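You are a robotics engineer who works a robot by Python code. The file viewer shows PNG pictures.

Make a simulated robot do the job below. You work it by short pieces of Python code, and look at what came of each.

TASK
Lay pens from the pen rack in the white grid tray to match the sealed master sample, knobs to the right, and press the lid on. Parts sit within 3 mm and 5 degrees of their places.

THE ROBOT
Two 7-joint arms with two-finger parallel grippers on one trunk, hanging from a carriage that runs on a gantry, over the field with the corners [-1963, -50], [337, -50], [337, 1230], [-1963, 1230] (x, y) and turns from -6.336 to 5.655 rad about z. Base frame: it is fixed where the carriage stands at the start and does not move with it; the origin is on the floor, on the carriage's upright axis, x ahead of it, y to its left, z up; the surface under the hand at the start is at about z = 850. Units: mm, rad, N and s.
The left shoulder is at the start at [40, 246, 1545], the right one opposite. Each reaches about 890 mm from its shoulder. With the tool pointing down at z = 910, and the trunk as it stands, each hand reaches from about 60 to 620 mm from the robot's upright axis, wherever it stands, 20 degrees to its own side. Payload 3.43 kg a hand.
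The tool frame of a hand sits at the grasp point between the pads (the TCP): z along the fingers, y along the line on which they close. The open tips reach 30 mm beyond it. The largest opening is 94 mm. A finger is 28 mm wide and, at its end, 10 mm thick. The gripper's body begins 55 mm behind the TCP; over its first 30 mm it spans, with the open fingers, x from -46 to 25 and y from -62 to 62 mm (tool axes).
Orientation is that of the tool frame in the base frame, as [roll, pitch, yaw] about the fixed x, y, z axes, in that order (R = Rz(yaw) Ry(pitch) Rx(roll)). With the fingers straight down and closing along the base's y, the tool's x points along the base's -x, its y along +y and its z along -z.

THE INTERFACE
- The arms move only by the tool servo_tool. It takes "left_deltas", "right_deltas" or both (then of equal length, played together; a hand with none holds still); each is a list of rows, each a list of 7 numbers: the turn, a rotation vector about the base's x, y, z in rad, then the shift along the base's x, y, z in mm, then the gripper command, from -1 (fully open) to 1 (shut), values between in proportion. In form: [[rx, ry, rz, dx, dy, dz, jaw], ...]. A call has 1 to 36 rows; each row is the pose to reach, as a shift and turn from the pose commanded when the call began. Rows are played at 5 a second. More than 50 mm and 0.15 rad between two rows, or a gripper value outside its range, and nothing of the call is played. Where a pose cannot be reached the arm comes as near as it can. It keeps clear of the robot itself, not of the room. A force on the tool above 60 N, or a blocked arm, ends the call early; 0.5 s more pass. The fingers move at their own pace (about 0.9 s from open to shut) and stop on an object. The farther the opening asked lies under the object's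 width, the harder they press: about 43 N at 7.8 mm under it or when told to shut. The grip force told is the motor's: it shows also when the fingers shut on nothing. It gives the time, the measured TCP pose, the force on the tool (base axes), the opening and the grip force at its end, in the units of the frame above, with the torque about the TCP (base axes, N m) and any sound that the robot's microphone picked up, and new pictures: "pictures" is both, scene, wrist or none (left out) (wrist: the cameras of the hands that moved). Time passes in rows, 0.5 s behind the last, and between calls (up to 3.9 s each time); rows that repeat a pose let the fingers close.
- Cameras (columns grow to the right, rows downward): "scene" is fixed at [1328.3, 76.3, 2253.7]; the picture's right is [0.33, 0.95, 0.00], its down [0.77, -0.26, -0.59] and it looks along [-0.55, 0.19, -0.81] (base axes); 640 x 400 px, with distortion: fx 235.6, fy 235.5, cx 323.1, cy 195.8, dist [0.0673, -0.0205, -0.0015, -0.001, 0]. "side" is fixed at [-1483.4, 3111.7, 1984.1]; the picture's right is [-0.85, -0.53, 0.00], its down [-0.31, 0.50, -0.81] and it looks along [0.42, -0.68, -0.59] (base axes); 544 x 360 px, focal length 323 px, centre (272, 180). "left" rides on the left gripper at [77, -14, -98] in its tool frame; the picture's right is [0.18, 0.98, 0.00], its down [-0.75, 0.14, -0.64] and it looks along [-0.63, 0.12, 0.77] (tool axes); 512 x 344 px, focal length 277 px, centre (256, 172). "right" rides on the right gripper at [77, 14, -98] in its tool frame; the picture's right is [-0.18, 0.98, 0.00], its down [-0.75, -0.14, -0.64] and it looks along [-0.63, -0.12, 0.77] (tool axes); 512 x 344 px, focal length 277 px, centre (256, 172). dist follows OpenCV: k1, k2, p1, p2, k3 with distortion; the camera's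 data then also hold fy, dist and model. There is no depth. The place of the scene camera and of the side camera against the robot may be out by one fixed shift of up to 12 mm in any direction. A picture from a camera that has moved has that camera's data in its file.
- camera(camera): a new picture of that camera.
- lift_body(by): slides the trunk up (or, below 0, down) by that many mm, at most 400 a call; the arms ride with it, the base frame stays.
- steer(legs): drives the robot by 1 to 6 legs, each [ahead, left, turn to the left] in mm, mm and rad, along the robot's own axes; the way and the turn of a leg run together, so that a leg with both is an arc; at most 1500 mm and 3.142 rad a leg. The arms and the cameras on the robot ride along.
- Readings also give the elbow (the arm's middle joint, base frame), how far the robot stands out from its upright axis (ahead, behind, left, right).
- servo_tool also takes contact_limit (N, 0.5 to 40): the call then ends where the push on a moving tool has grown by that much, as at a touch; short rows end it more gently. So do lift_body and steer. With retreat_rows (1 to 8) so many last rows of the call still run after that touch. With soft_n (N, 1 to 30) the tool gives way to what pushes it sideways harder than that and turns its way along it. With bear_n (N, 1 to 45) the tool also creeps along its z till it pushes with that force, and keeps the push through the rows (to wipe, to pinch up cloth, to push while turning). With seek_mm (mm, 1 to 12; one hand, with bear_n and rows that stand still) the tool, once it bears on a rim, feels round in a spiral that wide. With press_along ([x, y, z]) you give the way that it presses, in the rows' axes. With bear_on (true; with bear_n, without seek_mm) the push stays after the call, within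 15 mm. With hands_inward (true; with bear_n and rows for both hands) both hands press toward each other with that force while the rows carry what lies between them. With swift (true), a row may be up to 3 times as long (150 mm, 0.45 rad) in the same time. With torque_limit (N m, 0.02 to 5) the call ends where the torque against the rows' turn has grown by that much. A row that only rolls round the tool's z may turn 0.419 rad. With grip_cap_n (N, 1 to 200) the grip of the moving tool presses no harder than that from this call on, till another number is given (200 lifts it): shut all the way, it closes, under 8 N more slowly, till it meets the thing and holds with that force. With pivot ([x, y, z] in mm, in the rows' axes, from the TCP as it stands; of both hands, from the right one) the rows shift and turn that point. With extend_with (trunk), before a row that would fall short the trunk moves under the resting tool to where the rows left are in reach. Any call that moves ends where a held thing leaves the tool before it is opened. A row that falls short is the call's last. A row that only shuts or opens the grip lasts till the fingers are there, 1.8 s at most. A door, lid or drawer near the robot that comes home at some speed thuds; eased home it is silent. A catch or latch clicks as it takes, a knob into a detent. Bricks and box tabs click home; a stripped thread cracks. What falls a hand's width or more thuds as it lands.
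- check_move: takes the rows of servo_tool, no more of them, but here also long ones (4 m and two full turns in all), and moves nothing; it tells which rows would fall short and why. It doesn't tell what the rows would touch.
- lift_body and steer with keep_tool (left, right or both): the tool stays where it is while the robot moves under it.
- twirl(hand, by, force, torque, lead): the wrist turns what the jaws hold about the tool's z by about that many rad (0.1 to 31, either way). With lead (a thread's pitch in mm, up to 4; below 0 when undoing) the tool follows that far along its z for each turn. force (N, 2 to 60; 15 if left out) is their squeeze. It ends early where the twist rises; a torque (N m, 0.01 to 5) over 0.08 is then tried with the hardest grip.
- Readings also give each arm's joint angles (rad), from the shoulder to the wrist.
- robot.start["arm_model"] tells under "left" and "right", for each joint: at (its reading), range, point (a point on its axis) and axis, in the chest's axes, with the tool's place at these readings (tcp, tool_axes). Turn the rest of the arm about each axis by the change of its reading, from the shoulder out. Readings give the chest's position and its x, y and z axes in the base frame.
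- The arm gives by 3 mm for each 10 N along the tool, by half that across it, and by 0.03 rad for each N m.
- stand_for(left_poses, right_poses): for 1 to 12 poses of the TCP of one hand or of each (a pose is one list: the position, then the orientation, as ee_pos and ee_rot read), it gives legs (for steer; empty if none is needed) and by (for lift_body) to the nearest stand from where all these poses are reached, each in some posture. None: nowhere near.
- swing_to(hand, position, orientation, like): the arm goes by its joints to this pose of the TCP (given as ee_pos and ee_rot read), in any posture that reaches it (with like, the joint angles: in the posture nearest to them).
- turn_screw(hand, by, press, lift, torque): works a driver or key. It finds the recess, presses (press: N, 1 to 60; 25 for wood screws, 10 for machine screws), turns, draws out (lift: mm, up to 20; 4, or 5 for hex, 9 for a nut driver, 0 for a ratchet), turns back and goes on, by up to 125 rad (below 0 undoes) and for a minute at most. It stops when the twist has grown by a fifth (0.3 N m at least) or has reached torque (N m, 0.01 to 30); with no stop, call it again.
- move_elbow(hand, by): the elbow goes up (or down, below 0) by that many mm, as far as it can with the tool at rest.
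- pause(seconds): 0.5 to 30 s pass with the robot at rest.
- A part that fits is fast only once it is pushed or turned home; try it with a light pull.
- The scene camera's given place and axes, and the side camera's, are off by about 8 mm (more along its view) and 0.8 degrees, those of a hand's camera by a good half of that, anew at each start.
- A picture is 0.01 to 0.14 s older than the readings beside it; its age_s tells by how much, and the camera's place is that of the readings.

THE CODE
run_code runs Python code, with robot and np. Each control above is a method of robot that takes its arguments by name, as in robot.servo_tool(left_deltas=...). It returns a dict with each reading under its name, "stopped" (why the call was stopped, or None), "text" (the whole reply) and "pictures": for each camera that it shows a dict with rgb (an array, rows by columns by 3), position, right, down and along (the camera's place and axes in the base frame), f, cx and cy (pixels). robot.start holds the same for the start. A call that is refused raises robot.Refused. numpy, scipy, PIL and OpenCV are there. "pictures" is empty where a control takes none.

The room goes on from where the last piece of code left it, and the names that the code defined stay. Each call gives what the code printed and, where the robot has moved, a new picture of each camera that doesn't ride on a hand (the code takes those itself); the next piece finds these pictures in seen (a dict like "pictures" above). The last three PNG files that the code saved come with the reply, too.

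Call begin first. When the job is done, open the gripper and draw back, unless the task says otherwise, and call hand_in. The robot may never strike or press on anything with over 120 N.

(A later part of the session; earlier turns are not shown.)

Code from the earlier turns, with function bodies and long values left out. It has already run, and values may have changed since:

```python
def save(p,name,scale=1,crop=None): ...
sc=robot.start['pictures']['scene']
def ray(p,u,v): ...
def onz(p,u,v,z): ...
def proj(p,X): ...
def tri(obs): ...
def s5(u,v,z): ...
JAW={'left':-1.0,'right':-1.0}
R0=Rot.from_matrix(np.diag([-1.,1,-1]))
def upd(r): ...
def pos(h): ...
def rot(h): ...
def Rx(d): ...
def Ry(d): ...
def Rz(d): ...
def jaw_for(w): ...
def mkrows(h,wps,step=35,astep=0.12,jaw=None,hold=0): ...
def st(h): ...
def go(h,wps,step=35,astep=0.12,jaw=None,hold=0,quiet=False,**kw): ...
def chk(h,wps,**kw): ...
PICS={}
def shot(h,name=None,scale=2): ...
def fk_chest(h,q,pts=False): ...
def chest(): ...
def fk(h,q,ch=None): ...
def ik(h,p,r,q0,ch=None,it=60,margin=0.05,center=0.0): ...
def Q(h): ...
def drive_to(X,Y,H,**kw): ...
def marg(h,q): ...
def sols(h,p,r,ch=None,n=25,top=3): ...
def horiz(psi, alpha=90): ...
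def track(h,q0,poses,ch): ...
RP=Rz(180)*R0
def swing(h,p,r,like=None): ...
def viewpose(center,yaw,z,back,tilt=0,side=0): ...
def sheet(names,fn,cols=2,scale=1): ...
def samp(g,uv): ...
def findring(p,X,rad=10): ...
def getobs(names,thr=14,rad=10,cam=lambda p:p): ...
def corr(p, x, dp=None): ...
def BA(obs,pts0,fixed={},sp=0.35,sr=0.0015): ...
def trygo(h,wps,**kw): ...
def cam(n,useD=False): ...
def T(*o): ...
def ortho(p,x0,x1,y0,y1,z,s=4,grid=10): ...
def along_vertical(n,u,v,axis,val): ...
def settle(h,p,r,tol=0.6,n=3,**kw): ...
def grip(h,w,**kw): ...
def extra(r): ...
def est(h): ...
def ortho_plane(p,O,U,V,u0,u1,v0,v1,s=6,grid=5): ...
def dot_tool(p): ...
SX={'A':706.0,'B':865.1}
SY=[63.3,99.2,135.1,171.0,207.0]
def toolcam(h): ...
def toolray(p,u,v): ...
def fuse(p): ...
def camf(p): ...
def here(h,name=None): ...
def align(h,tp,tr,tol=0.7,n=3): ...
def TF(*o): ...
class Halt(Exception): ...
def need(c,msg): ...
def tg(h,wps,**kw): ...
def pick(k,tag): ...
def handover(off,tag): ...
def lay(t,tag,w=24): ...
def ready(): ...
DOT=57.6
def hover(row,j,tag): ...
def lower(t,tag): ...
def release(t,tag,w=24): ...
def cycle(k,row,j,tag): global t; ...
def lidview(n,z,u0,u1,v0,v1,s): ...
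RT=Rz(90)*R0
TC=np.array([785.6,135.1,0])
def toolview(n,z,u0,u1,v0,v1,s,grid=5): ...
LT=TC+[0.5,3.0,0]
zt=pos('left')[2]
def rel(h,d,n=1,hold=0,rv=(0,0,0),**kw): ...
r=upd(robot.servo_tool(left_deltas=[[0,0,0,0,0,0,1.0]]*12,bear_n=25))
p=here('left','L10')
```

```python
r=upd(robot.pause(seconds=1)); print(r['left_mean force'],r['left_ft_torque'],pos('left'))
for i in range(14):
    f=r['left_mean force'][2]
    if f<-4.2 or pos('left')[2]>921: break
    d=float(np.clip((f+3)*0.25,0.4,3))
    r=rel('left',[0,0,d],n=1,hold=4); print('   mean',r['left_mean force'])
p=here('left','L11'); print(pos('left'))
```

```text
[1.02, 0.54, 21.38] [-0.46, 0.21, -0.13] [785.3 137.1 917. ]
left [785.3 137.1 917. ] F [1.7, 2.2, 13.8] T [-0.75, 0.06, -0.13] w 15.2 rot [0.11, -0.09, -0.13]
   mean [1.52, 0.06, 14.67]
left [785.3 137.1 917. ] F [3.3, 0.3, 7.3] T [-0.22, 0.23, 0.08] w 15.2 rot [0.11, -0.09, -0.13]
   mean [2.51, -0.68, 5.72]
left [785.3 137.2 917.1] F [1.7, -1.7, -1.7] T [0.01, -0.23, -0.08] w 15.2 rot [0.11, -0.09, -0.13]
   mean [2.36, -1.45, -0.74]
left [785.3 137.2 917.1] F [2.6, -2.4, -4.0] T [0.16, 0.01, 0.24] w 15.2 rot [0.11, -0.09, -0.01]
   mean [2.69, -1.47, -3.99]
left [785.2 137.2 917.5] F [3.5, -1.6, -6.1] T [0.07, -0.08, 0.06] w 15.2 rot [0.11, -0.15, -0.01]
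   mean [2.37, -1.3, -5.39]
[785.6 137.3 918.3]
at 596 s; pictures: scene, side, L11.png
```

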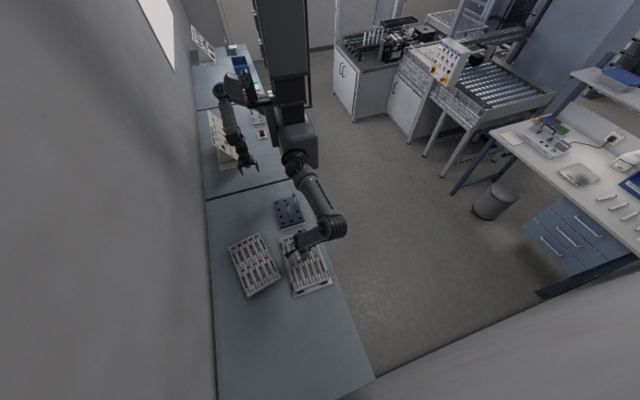

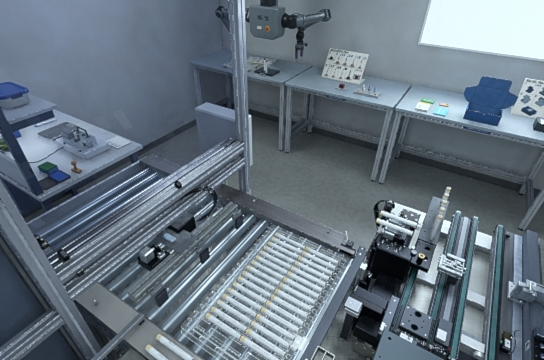

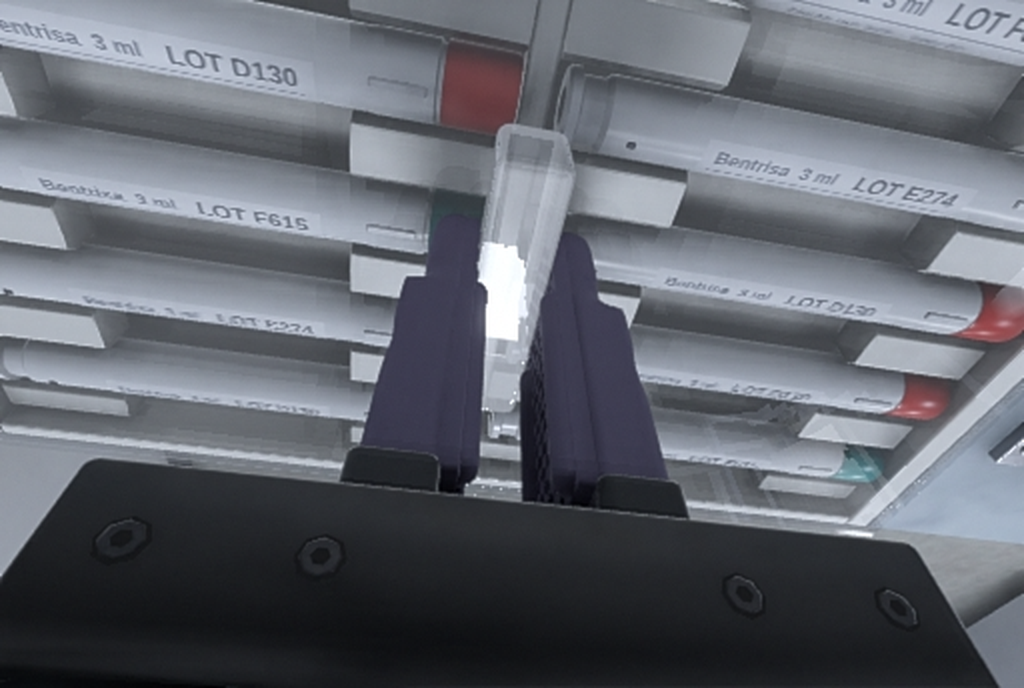

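```python
r=rel('left',[0,0,-6],n=4,hold=4); print(r['left_mean force'])
f=r['left_mean force'][2]
r=rel('left',[0,0,float(max(0,(f-1)*0.3))],n=3,hold=3); print(r['left_mean force'])
r=grip('left',45); extra(r)
r=rel('left',[0,0,50],n=5,contact_limit=5)
tg('left',[([786,110,1010],RT),([786,100,1080],Rz(90)*Ry(10)*R0)],jaw=-1,hold=2); st('left')
p=here('left','F1')
tg('left',[([786,135,1050],Rz(135)*R0),([760,135,1000],Ry(-12)*RP)],hold=2); p=here('left','F2')
tg('left',[([915,135,1000],Ry(-12)*RP)],hold=2); p=here('left','F3')
```

```text
left [785.3 137.2 917. ] F [2.3, 0.9, 15.5] T [-0.77, 0.0, -0.14] w 15.2 rot [0.11, -0.09, -0.13]
[1.63, -0.24, 16.46]
left [785.3 137.2 917. ] F [3.7, -2.3, -1.8] T [0.33, -0.33, 0.11] w 15.2 rot [0.11, -0.09, -0.01]
[4.31, -2.21, -0.96]
left grip w 45.5 g 0.0 F [0.2, -0.1, 0.5] pos [784.9 138.3 917.9]
left [784.6 138.5 967.7] F [0.1, 0.8, -0.5] T [0.06, 0.0, 0.03] w 45.5 rot [-0.0, -0.09, -0.13]
CHECK: left hand would fall short: row 5 (row 5: joint 4 at its end (1 is at the shoulder); short by 17.0 mm and 0.052 rad; the last pose is in reach with the trunk moved by 50.0 mm; with extend_with the robot looks for a place from which the rows are in reach)
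Traceback (most recent call last):
  File "code58", line 7, in <module>
    tg('left',[([786,110,1010],RT),([786,100,1080],Rz(90)*Ry(10)*R0)],jaw=-1,hold=2); st('left')
    ~~^^^^^^^^^^^^^^^^^^^^^^^^^^^^^^^^^^^^^^^^^^^^^^^^^^^^^^^^^^^^^^^^^^^^^^^^^^^^^^
  File "code35", line 9, in tg
    r=trygo(h,wps,quiet=True,**kw); need(r is not None,'out of reach'); extra(r)
                                    ~~~~^^^^^^^^^^^^^^^^^^^^^^^^^^^^^^
  File "code35", line 7, in need
    if not c: raise Halt(msg)
              ^^^^^^^^^^^^^^^
Halt: out of reach
at 603 s; pictures: scene, side
```

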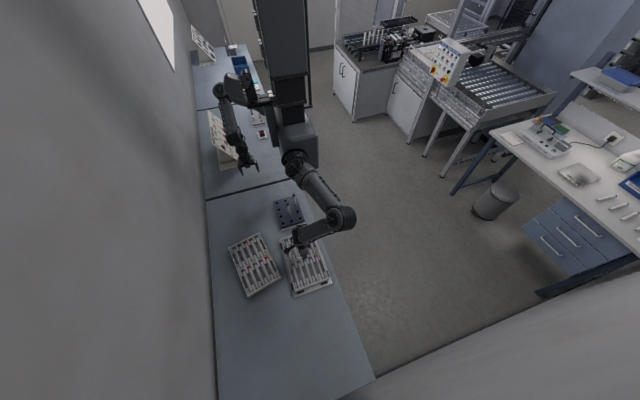

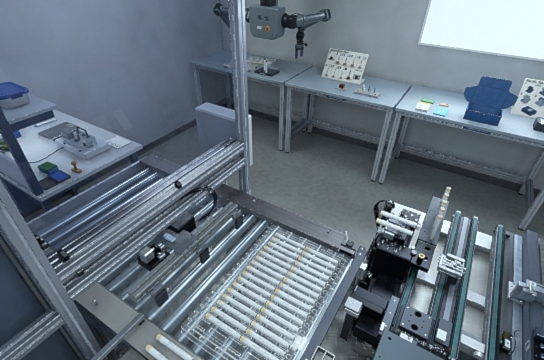

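```python
r=upd(robot.lift_body(by=120)); st('left')
tg('left',[([786,130,1090],Rz(90)*Ry(10)*R0)],jaw=-1,hold=2); st('left')
p=here('left','F1')
tg('left',[([786,135,1050],Rz(135)*R0),([745,135,1000],Ry(-12)*RP)],hold=2); p=here('left','F2')
tg('left',[([905,135,1000],Ry(-12)*RP)],hold=2); p=here('left','F3')
```

```text
left pos [ 786.2  138.9 1087.6] rpy [-179.9    0.1  -90. ] F [ 0.   0.  -0.1] w 45.5 g 0.0 q [1.03, 1.94, -2.04, 2.33, -0.65, -0.44, -1.43] elb [ 910.9  293.8 1564.3]
left pos [ 786.2  130.4 1089.2] rpy [179.8  -9.9 -90. ] F [-0.4 -0.7  0.3] w 93.8 g 0.1 q [1.03, 2.03, -2.16, 2.35, -0.35, -0.45, -1.65] elb [ 897.9  322.7 1581.1]
at 611 s; pictures: scene, side, F1.png, F2.png, F3.png
```

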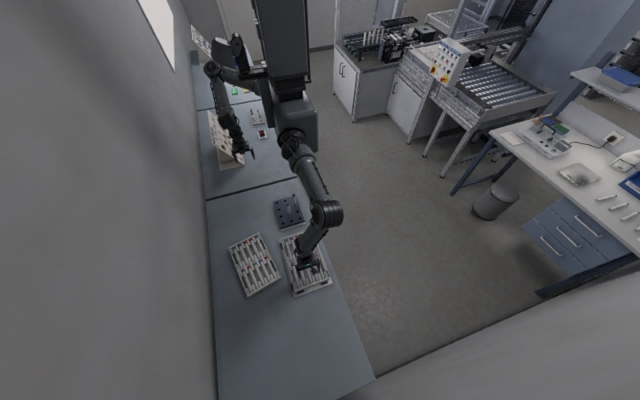

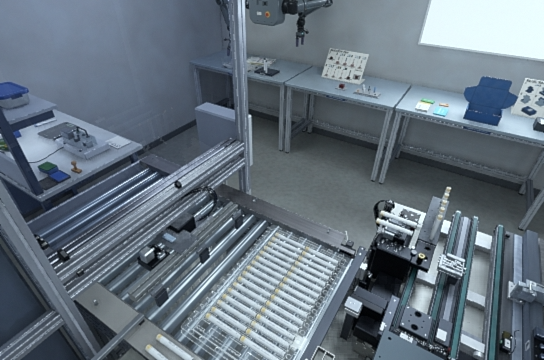

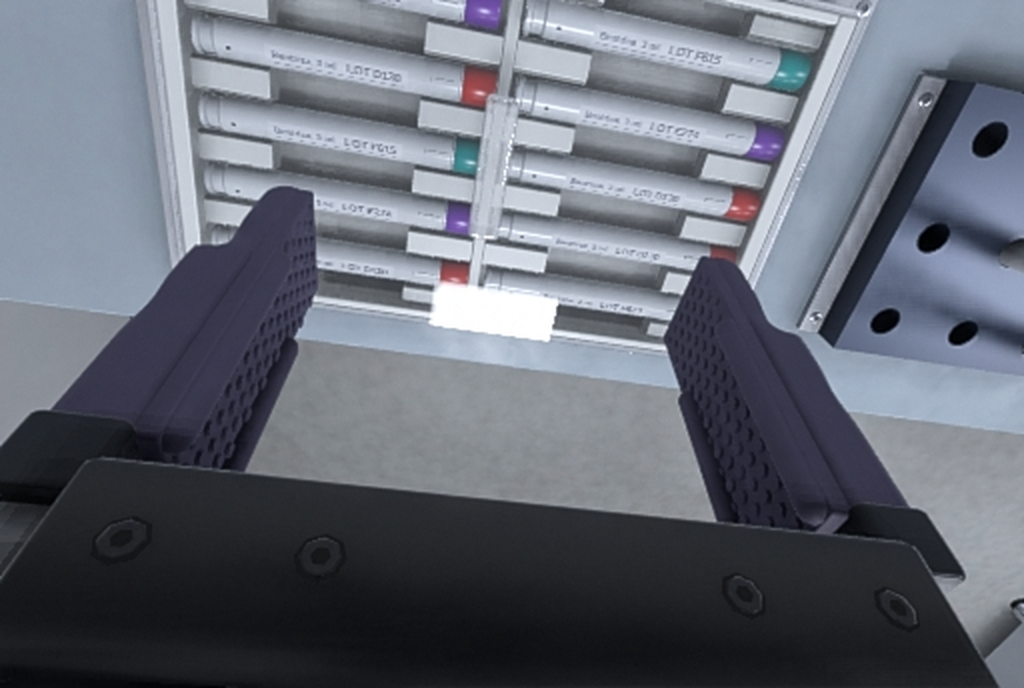

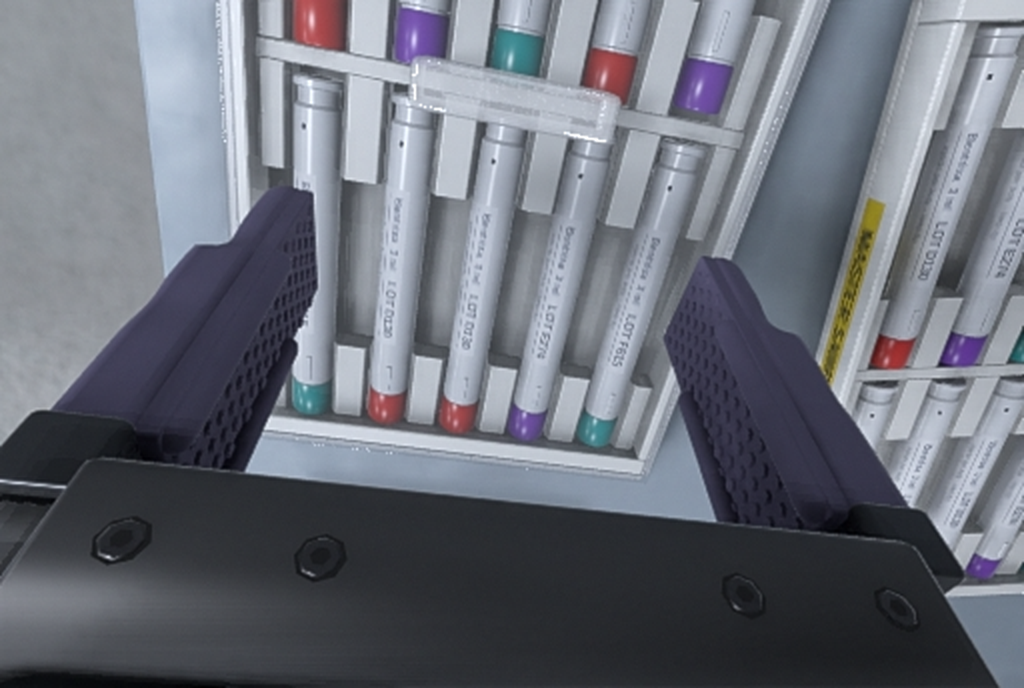

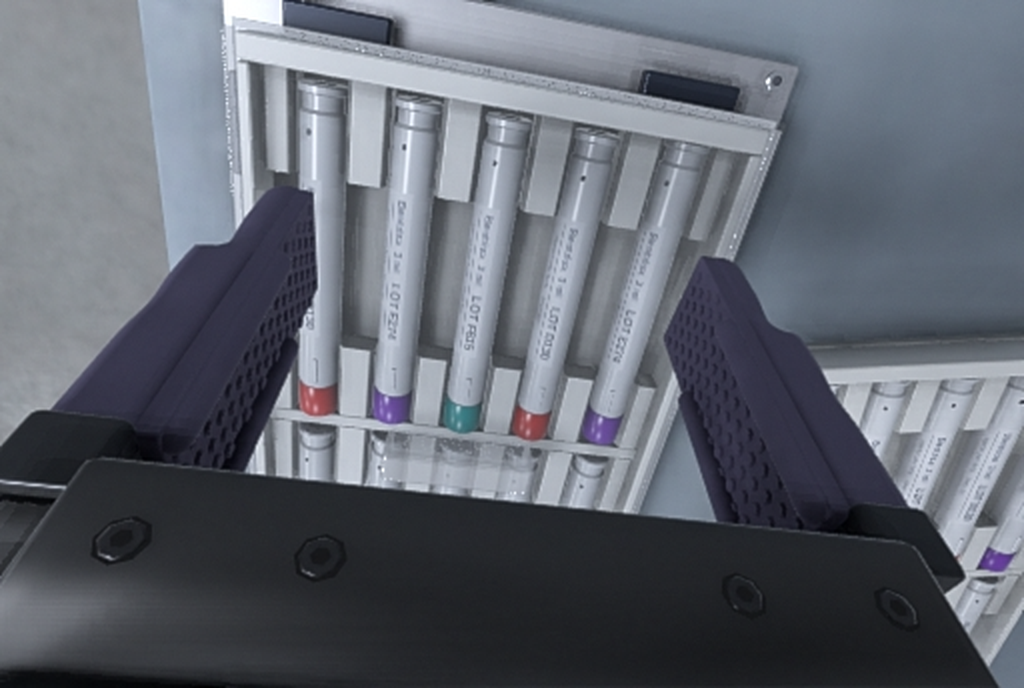

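```python
dots={'A':('F2',[(668,188),(580,176),(491,161),(402,143),(305,126)]),'B':('F3',[(667,183),(584,178),(493,162),(403,146),(307,131)])}
for row,(n,ds) in dots.items():
    print(row,[np.round(onz(camf(n),u/2,v/2,880.)[:2]-[SX[row]+DOT,SY[j]+2.5],1).tolist() for j,(u,v) in enumerate(ds)])
save(np.hstack([ortho(camf('F2'),610,786,20,250,874,3),ortho(camf('F3'),786,965,20,250,874,3)]),'o1.png')
tg('left',[([850,135,1100],RP),([800,135,1130],Ry(15)*RP)],hold=2)
r=upd(robot.lift_body(by=80))
r=drive_to(335,480,np.radians(-90)); st('left'); st('right')
sc2=r['pictures']['scene']
save(np.hstack([sc['rgb'][170:390,200:380],sc2['rgb'][170:390,200:380]]),'cmp.png',4)
```

```text
A [[0.8, 1.4], [-0.9, 1.5], [-1.4, 1.2], [-0.9, -0.4], [-1.2, -0.5]]
B [[3.6, 4.0], [0.0, 1.5], [0.1, 2.2], [0.2, 1.2], [-0.5, 1.1]]
[331.9, 476.2, -1.57] None
left pos [ 797.2  365.7 1209.7] rpy [179.8  14.9   1.7] F [-0.4  0.3  0.5] w 93.8 g 0.0 q [0.97, 2.08, -1.85, 2.25, -0.72, 0.03, 0.05] elb [ 883.6  556.6 1680.9]
right pos [ 136.1  178.  1252.8] rpy [179.9   0.3 179.4] F [-0.3  0.3  0.3] w 94.1 g 0.1 q [1.79, 0.71, -2.2, 2.37, -1.1, -0.22, 1.57] elb [-116.3  168.2 1649.6]
at 616 s; pictures: scene, side, o1.png, cmp.png
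```

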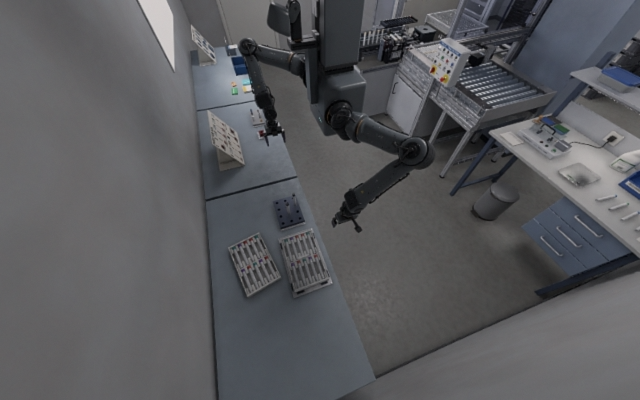

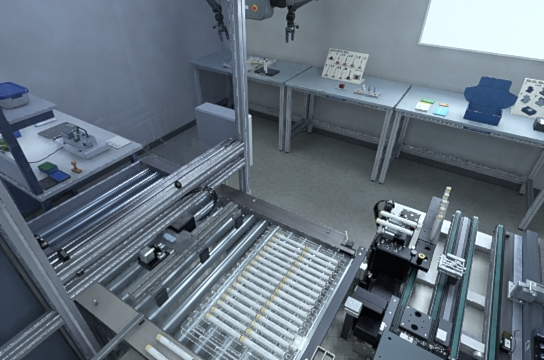

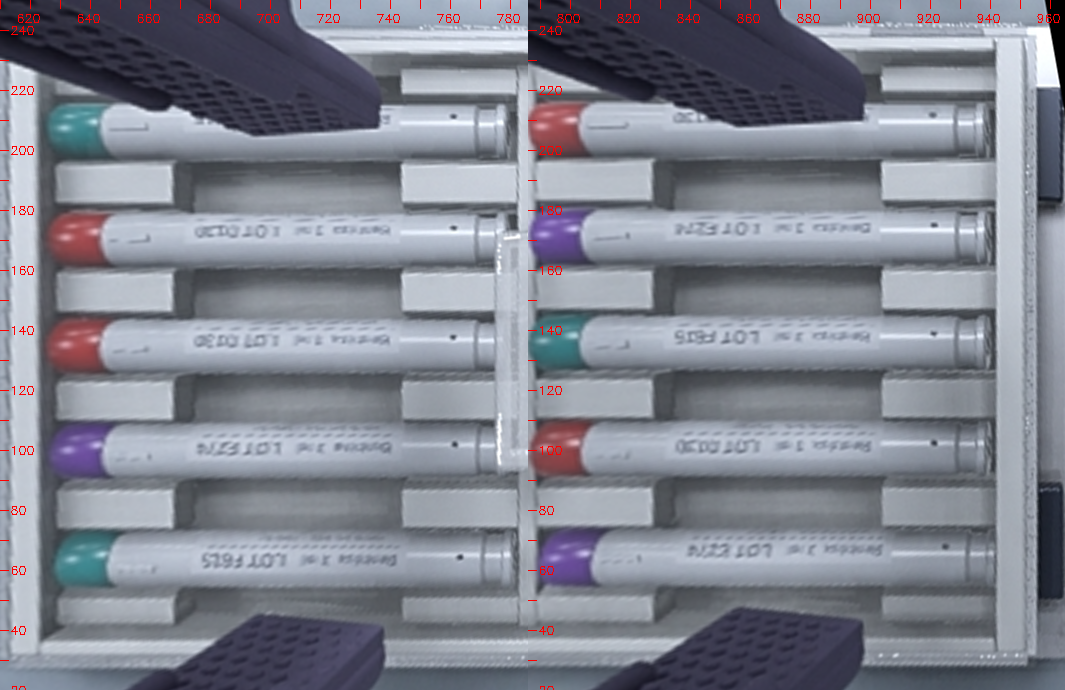

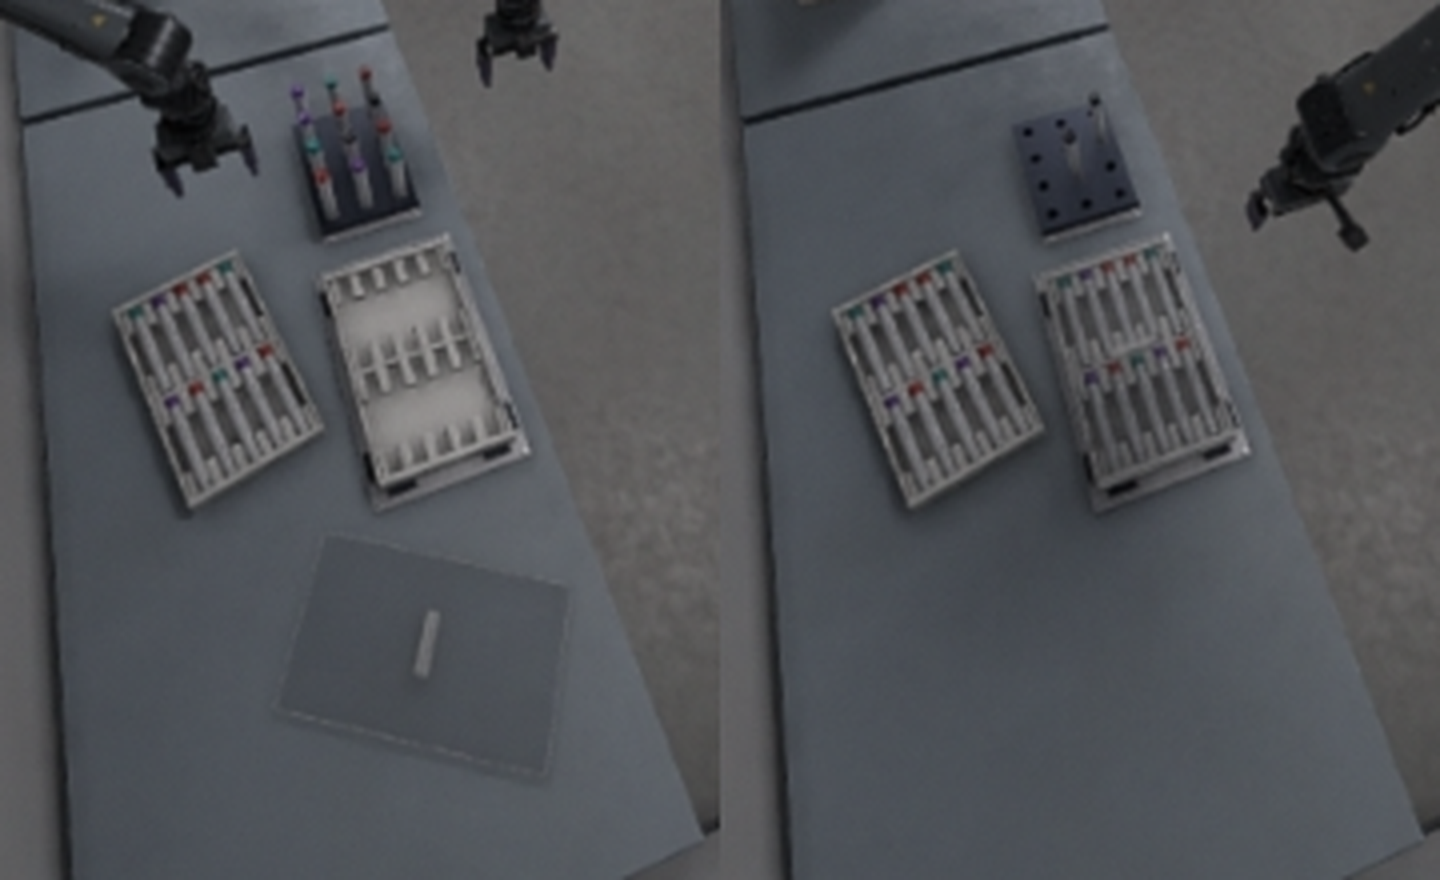

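```python
sheet(['p9_hov','p9_down','p9_open','p9_done'],'s7.png')
# master frame: axis along the pens
a=np.radians(11.3); MU=np.array([np.cos(a),np.sin(a),0]); MV=np.array([np.sin(a),-np.cos(a),0]); MO=np.array([707,-150,0.])
ims=[ortho_plane(camf(n),MO+[0,0,z],MU,MV,u0,u0+90,-100,60,s=5) for n,u0 in(('h1',90),('m3',90)) for z in(869.5,874)]
save(np.hstack(ims[:2]),'o1.png'); 
ims=[ortho(camf('F3'),875,965,25,185,z,5) for z in(874.5,879.5)]
save(np.hstack(ims),'o2.png')
```

```text
at 616 s; pictures: s7.png, o1.png, o2.png
```

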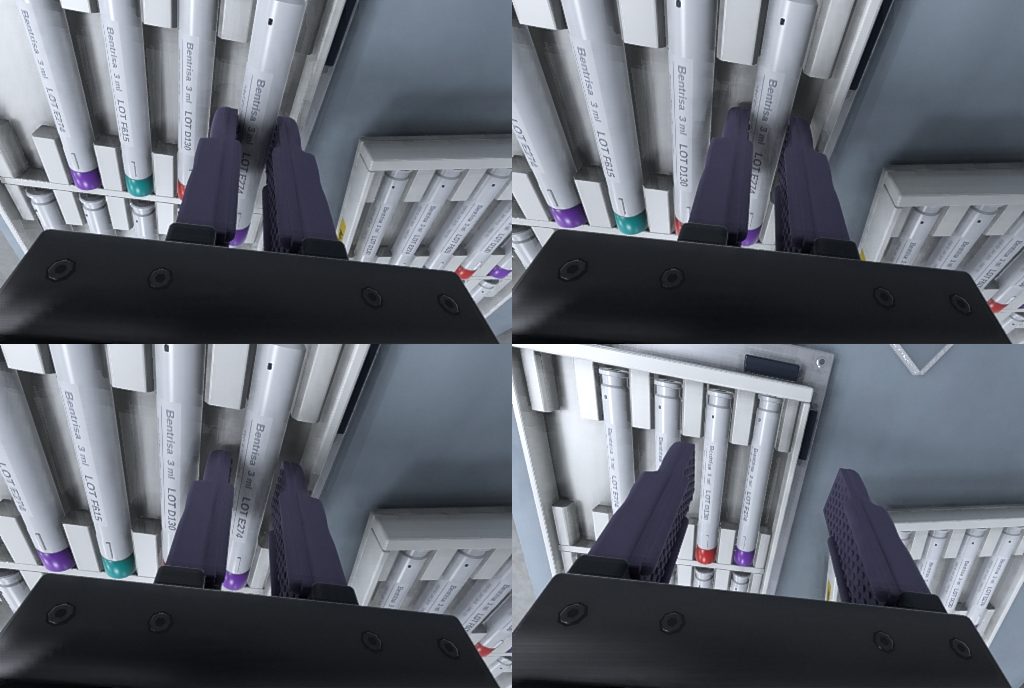

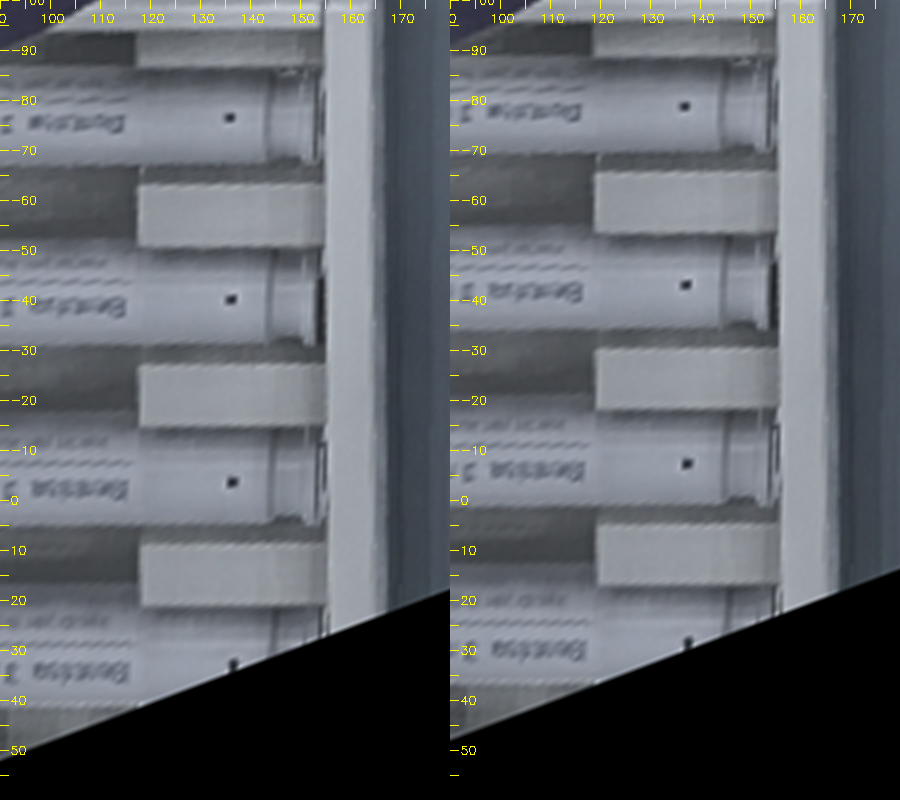

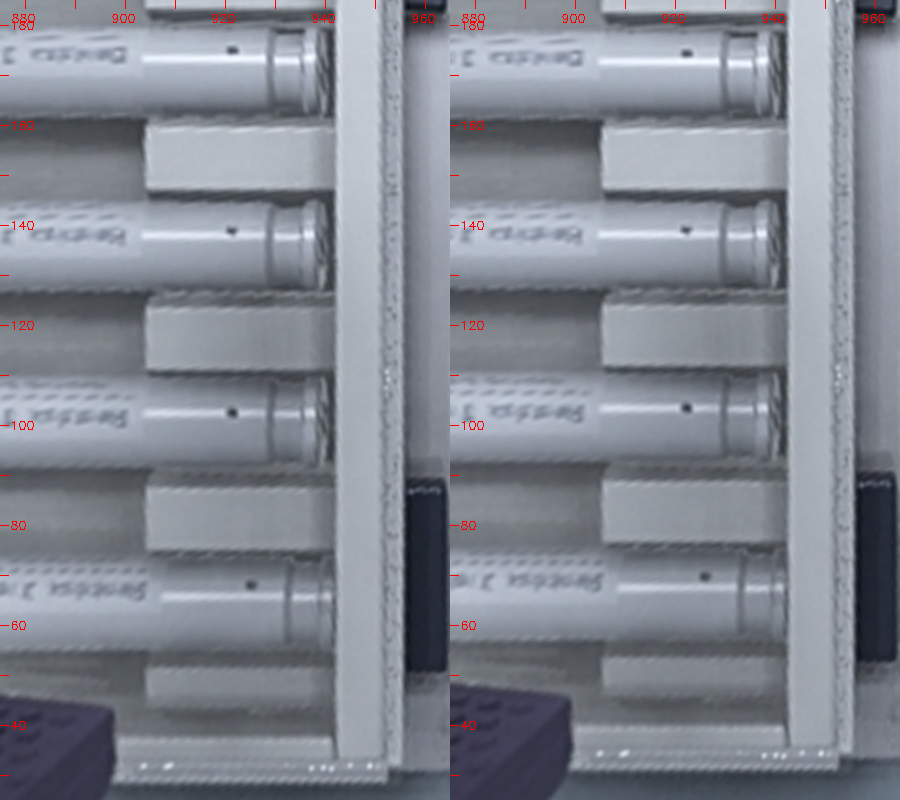

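```python
r=upd(robot.lift_body(by=float(1500-chest()[0][2])))
r=drive_to(335,380,np.radians(-85)); st('left'); st('right')
tg('left',[([880,160,1080],Rz(135)*R0),([915,85,1000],RT),([915,85,945],RT)],hold=3); here('left','M1')
tg('left',[([915,85,965],RT),([790,85,965],RT),([790,75,950],RT)],hold=3); here('left','M2')
save(np.hstack([ortho(camf('M2'),770,840,35,125,875,7),ortho(camf('M1'),890,960,35,125,875,7)]),'o1.png')
```

```text
[333.5, 381.0, -1.48] None
left pos [ 812.9  310.9 1101.6] rpy [179.9  15.    6.6] F [ 0.4 -0.3  0.1] w 93.8 g 0.1 q [0.96, 2.08, -1.85, 2.26, -0.72, 0.03, 0.05] elb [ 881.4  507.5 1569.6]
right pos [ 171.2   65.3 1143.3] rpy [ 179.9    0.2 -175.6] F [-0.1  0.4  0.2] w 94.1 g 0.0 q [1.78, 0.71, -2.19, 2.37, -1.1, -0.22, 1.57] elb [ -81.8   34.  1539.8]
at 626 s; pictures: scene, side, M1.png, M2.png, o1.png
```

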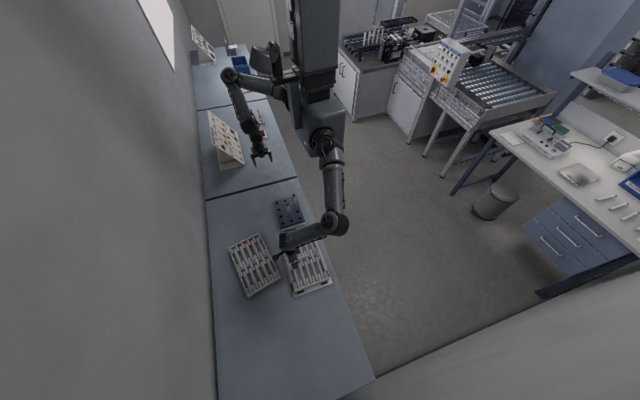

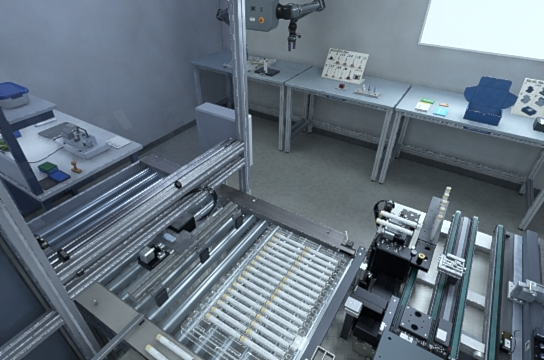

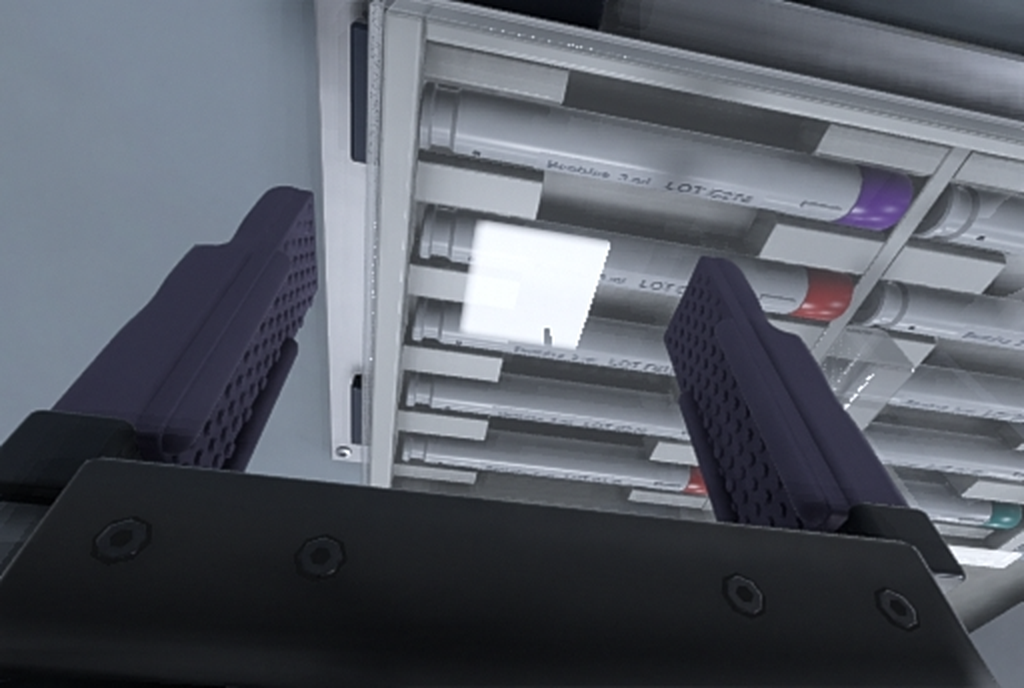

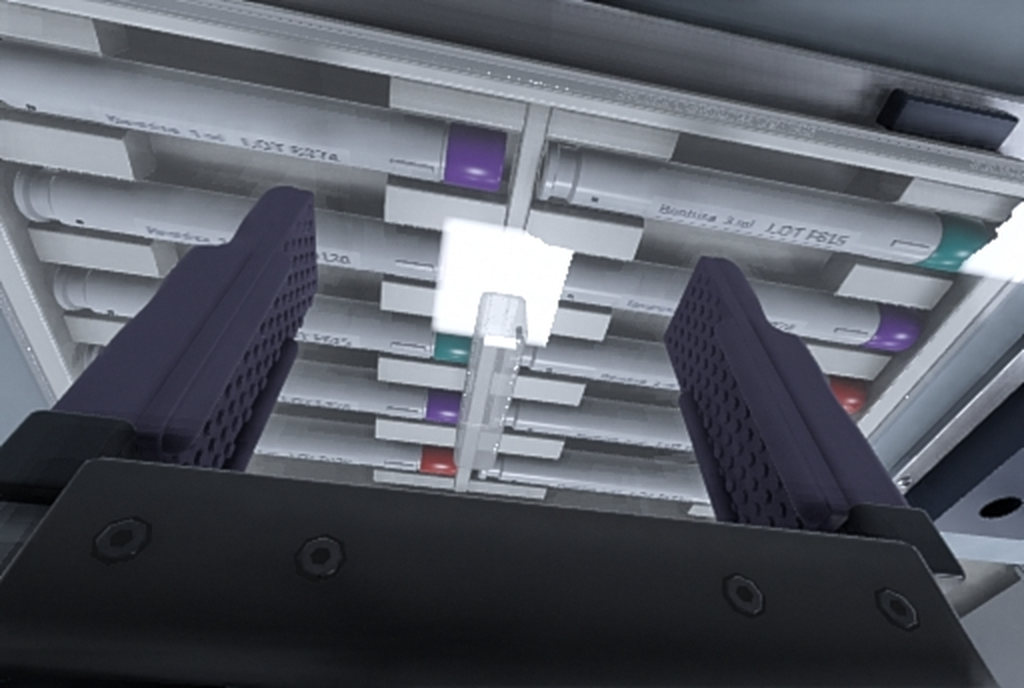

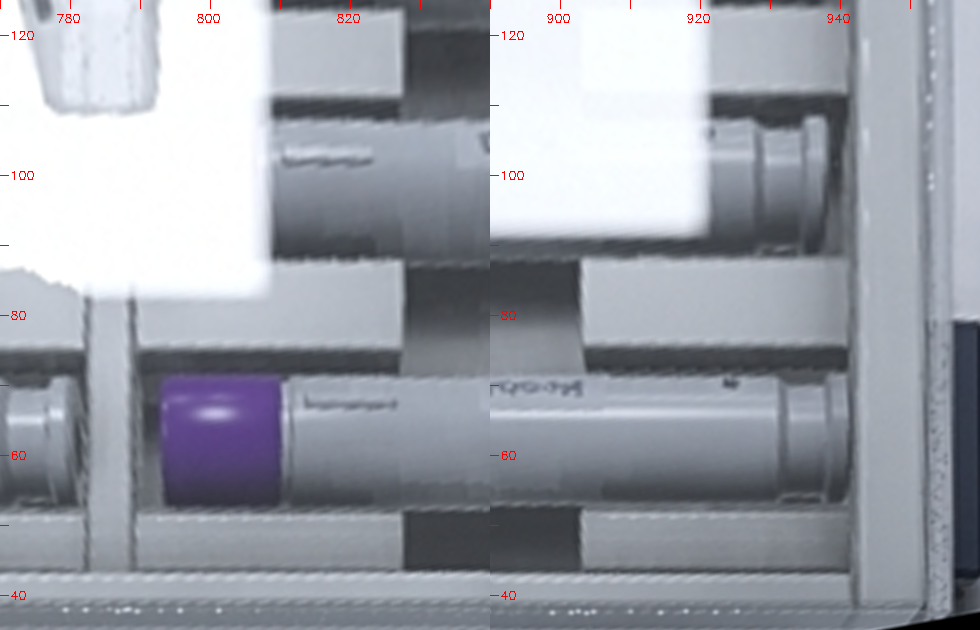

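```python
tg('left',[([790,75,1000],RT),([820,150,1090],Rz(135)*R0)])
r=upd(robot.lift_body(by=100))
r=drive_to(335,560,np.radians(-85)); st('left'); st('right')
sc2=r['pictures']['scene']
save(sc2,'cmp.png',5,(200,170,380,330))
```

```text
[336.3, 565.0, -1.491] None
left pos [ 816.3  325.  1189.4] rpy [-180.     0.5  -45.7] F [-0.1  0.2  0.9] w 93.8 g 0.2 q [0.92, 1.62, -1.46, 2.11, -1.09, -0.24, -0.44] elb [ 926.6  552.8 1590.8]
right pos [ 168.1  245.8 1244.7] rpy [-180.     0.3 -176.1] F [0.  0.3 0.9] w 94.1 g 0.0 q [1.79, 0.71, -2.2, 2.38, -1.1, -0.22, 1.57] elb [ -80.8  210.1 1642.7]
at 631 s; pictures: scene, side, cmp.png
```

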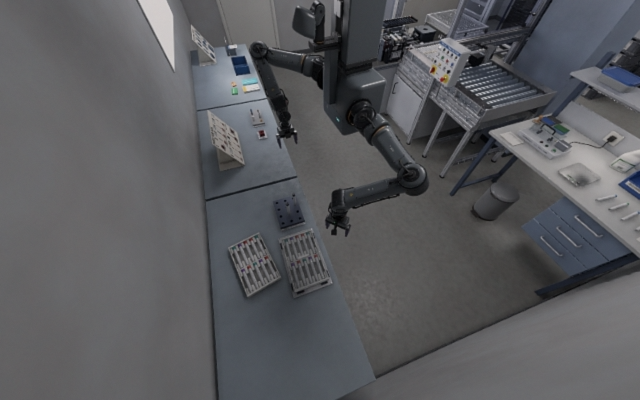

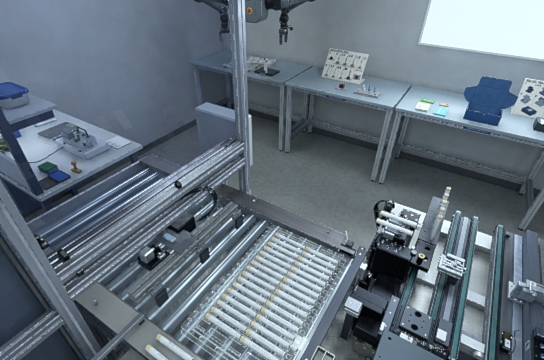

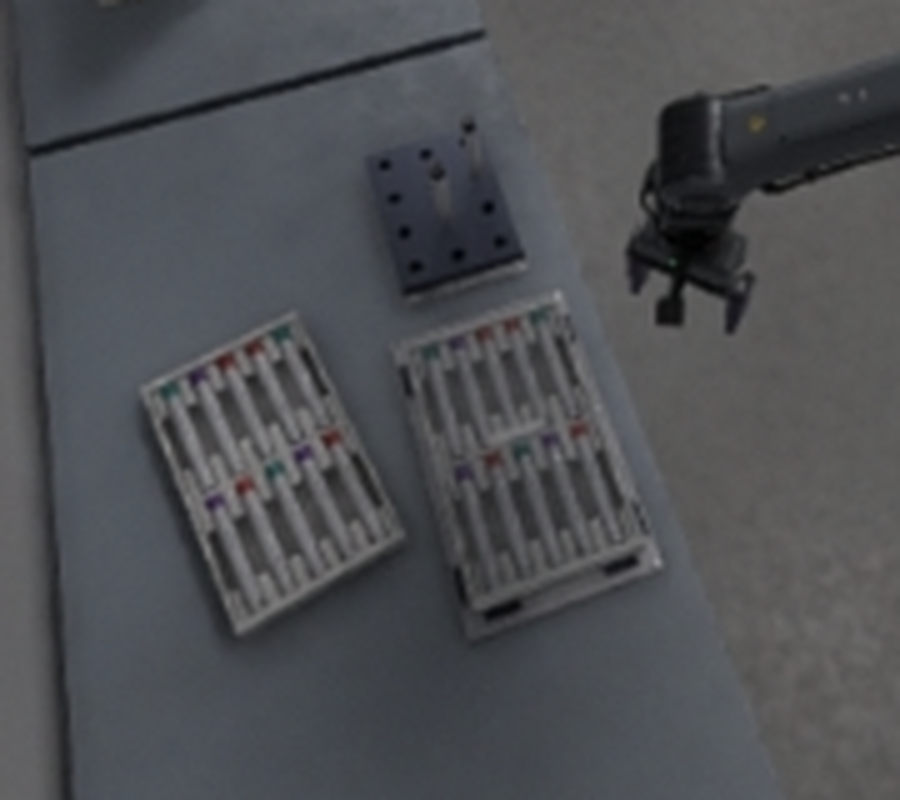

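Request:
hand_in()

```text
Handed in.
```

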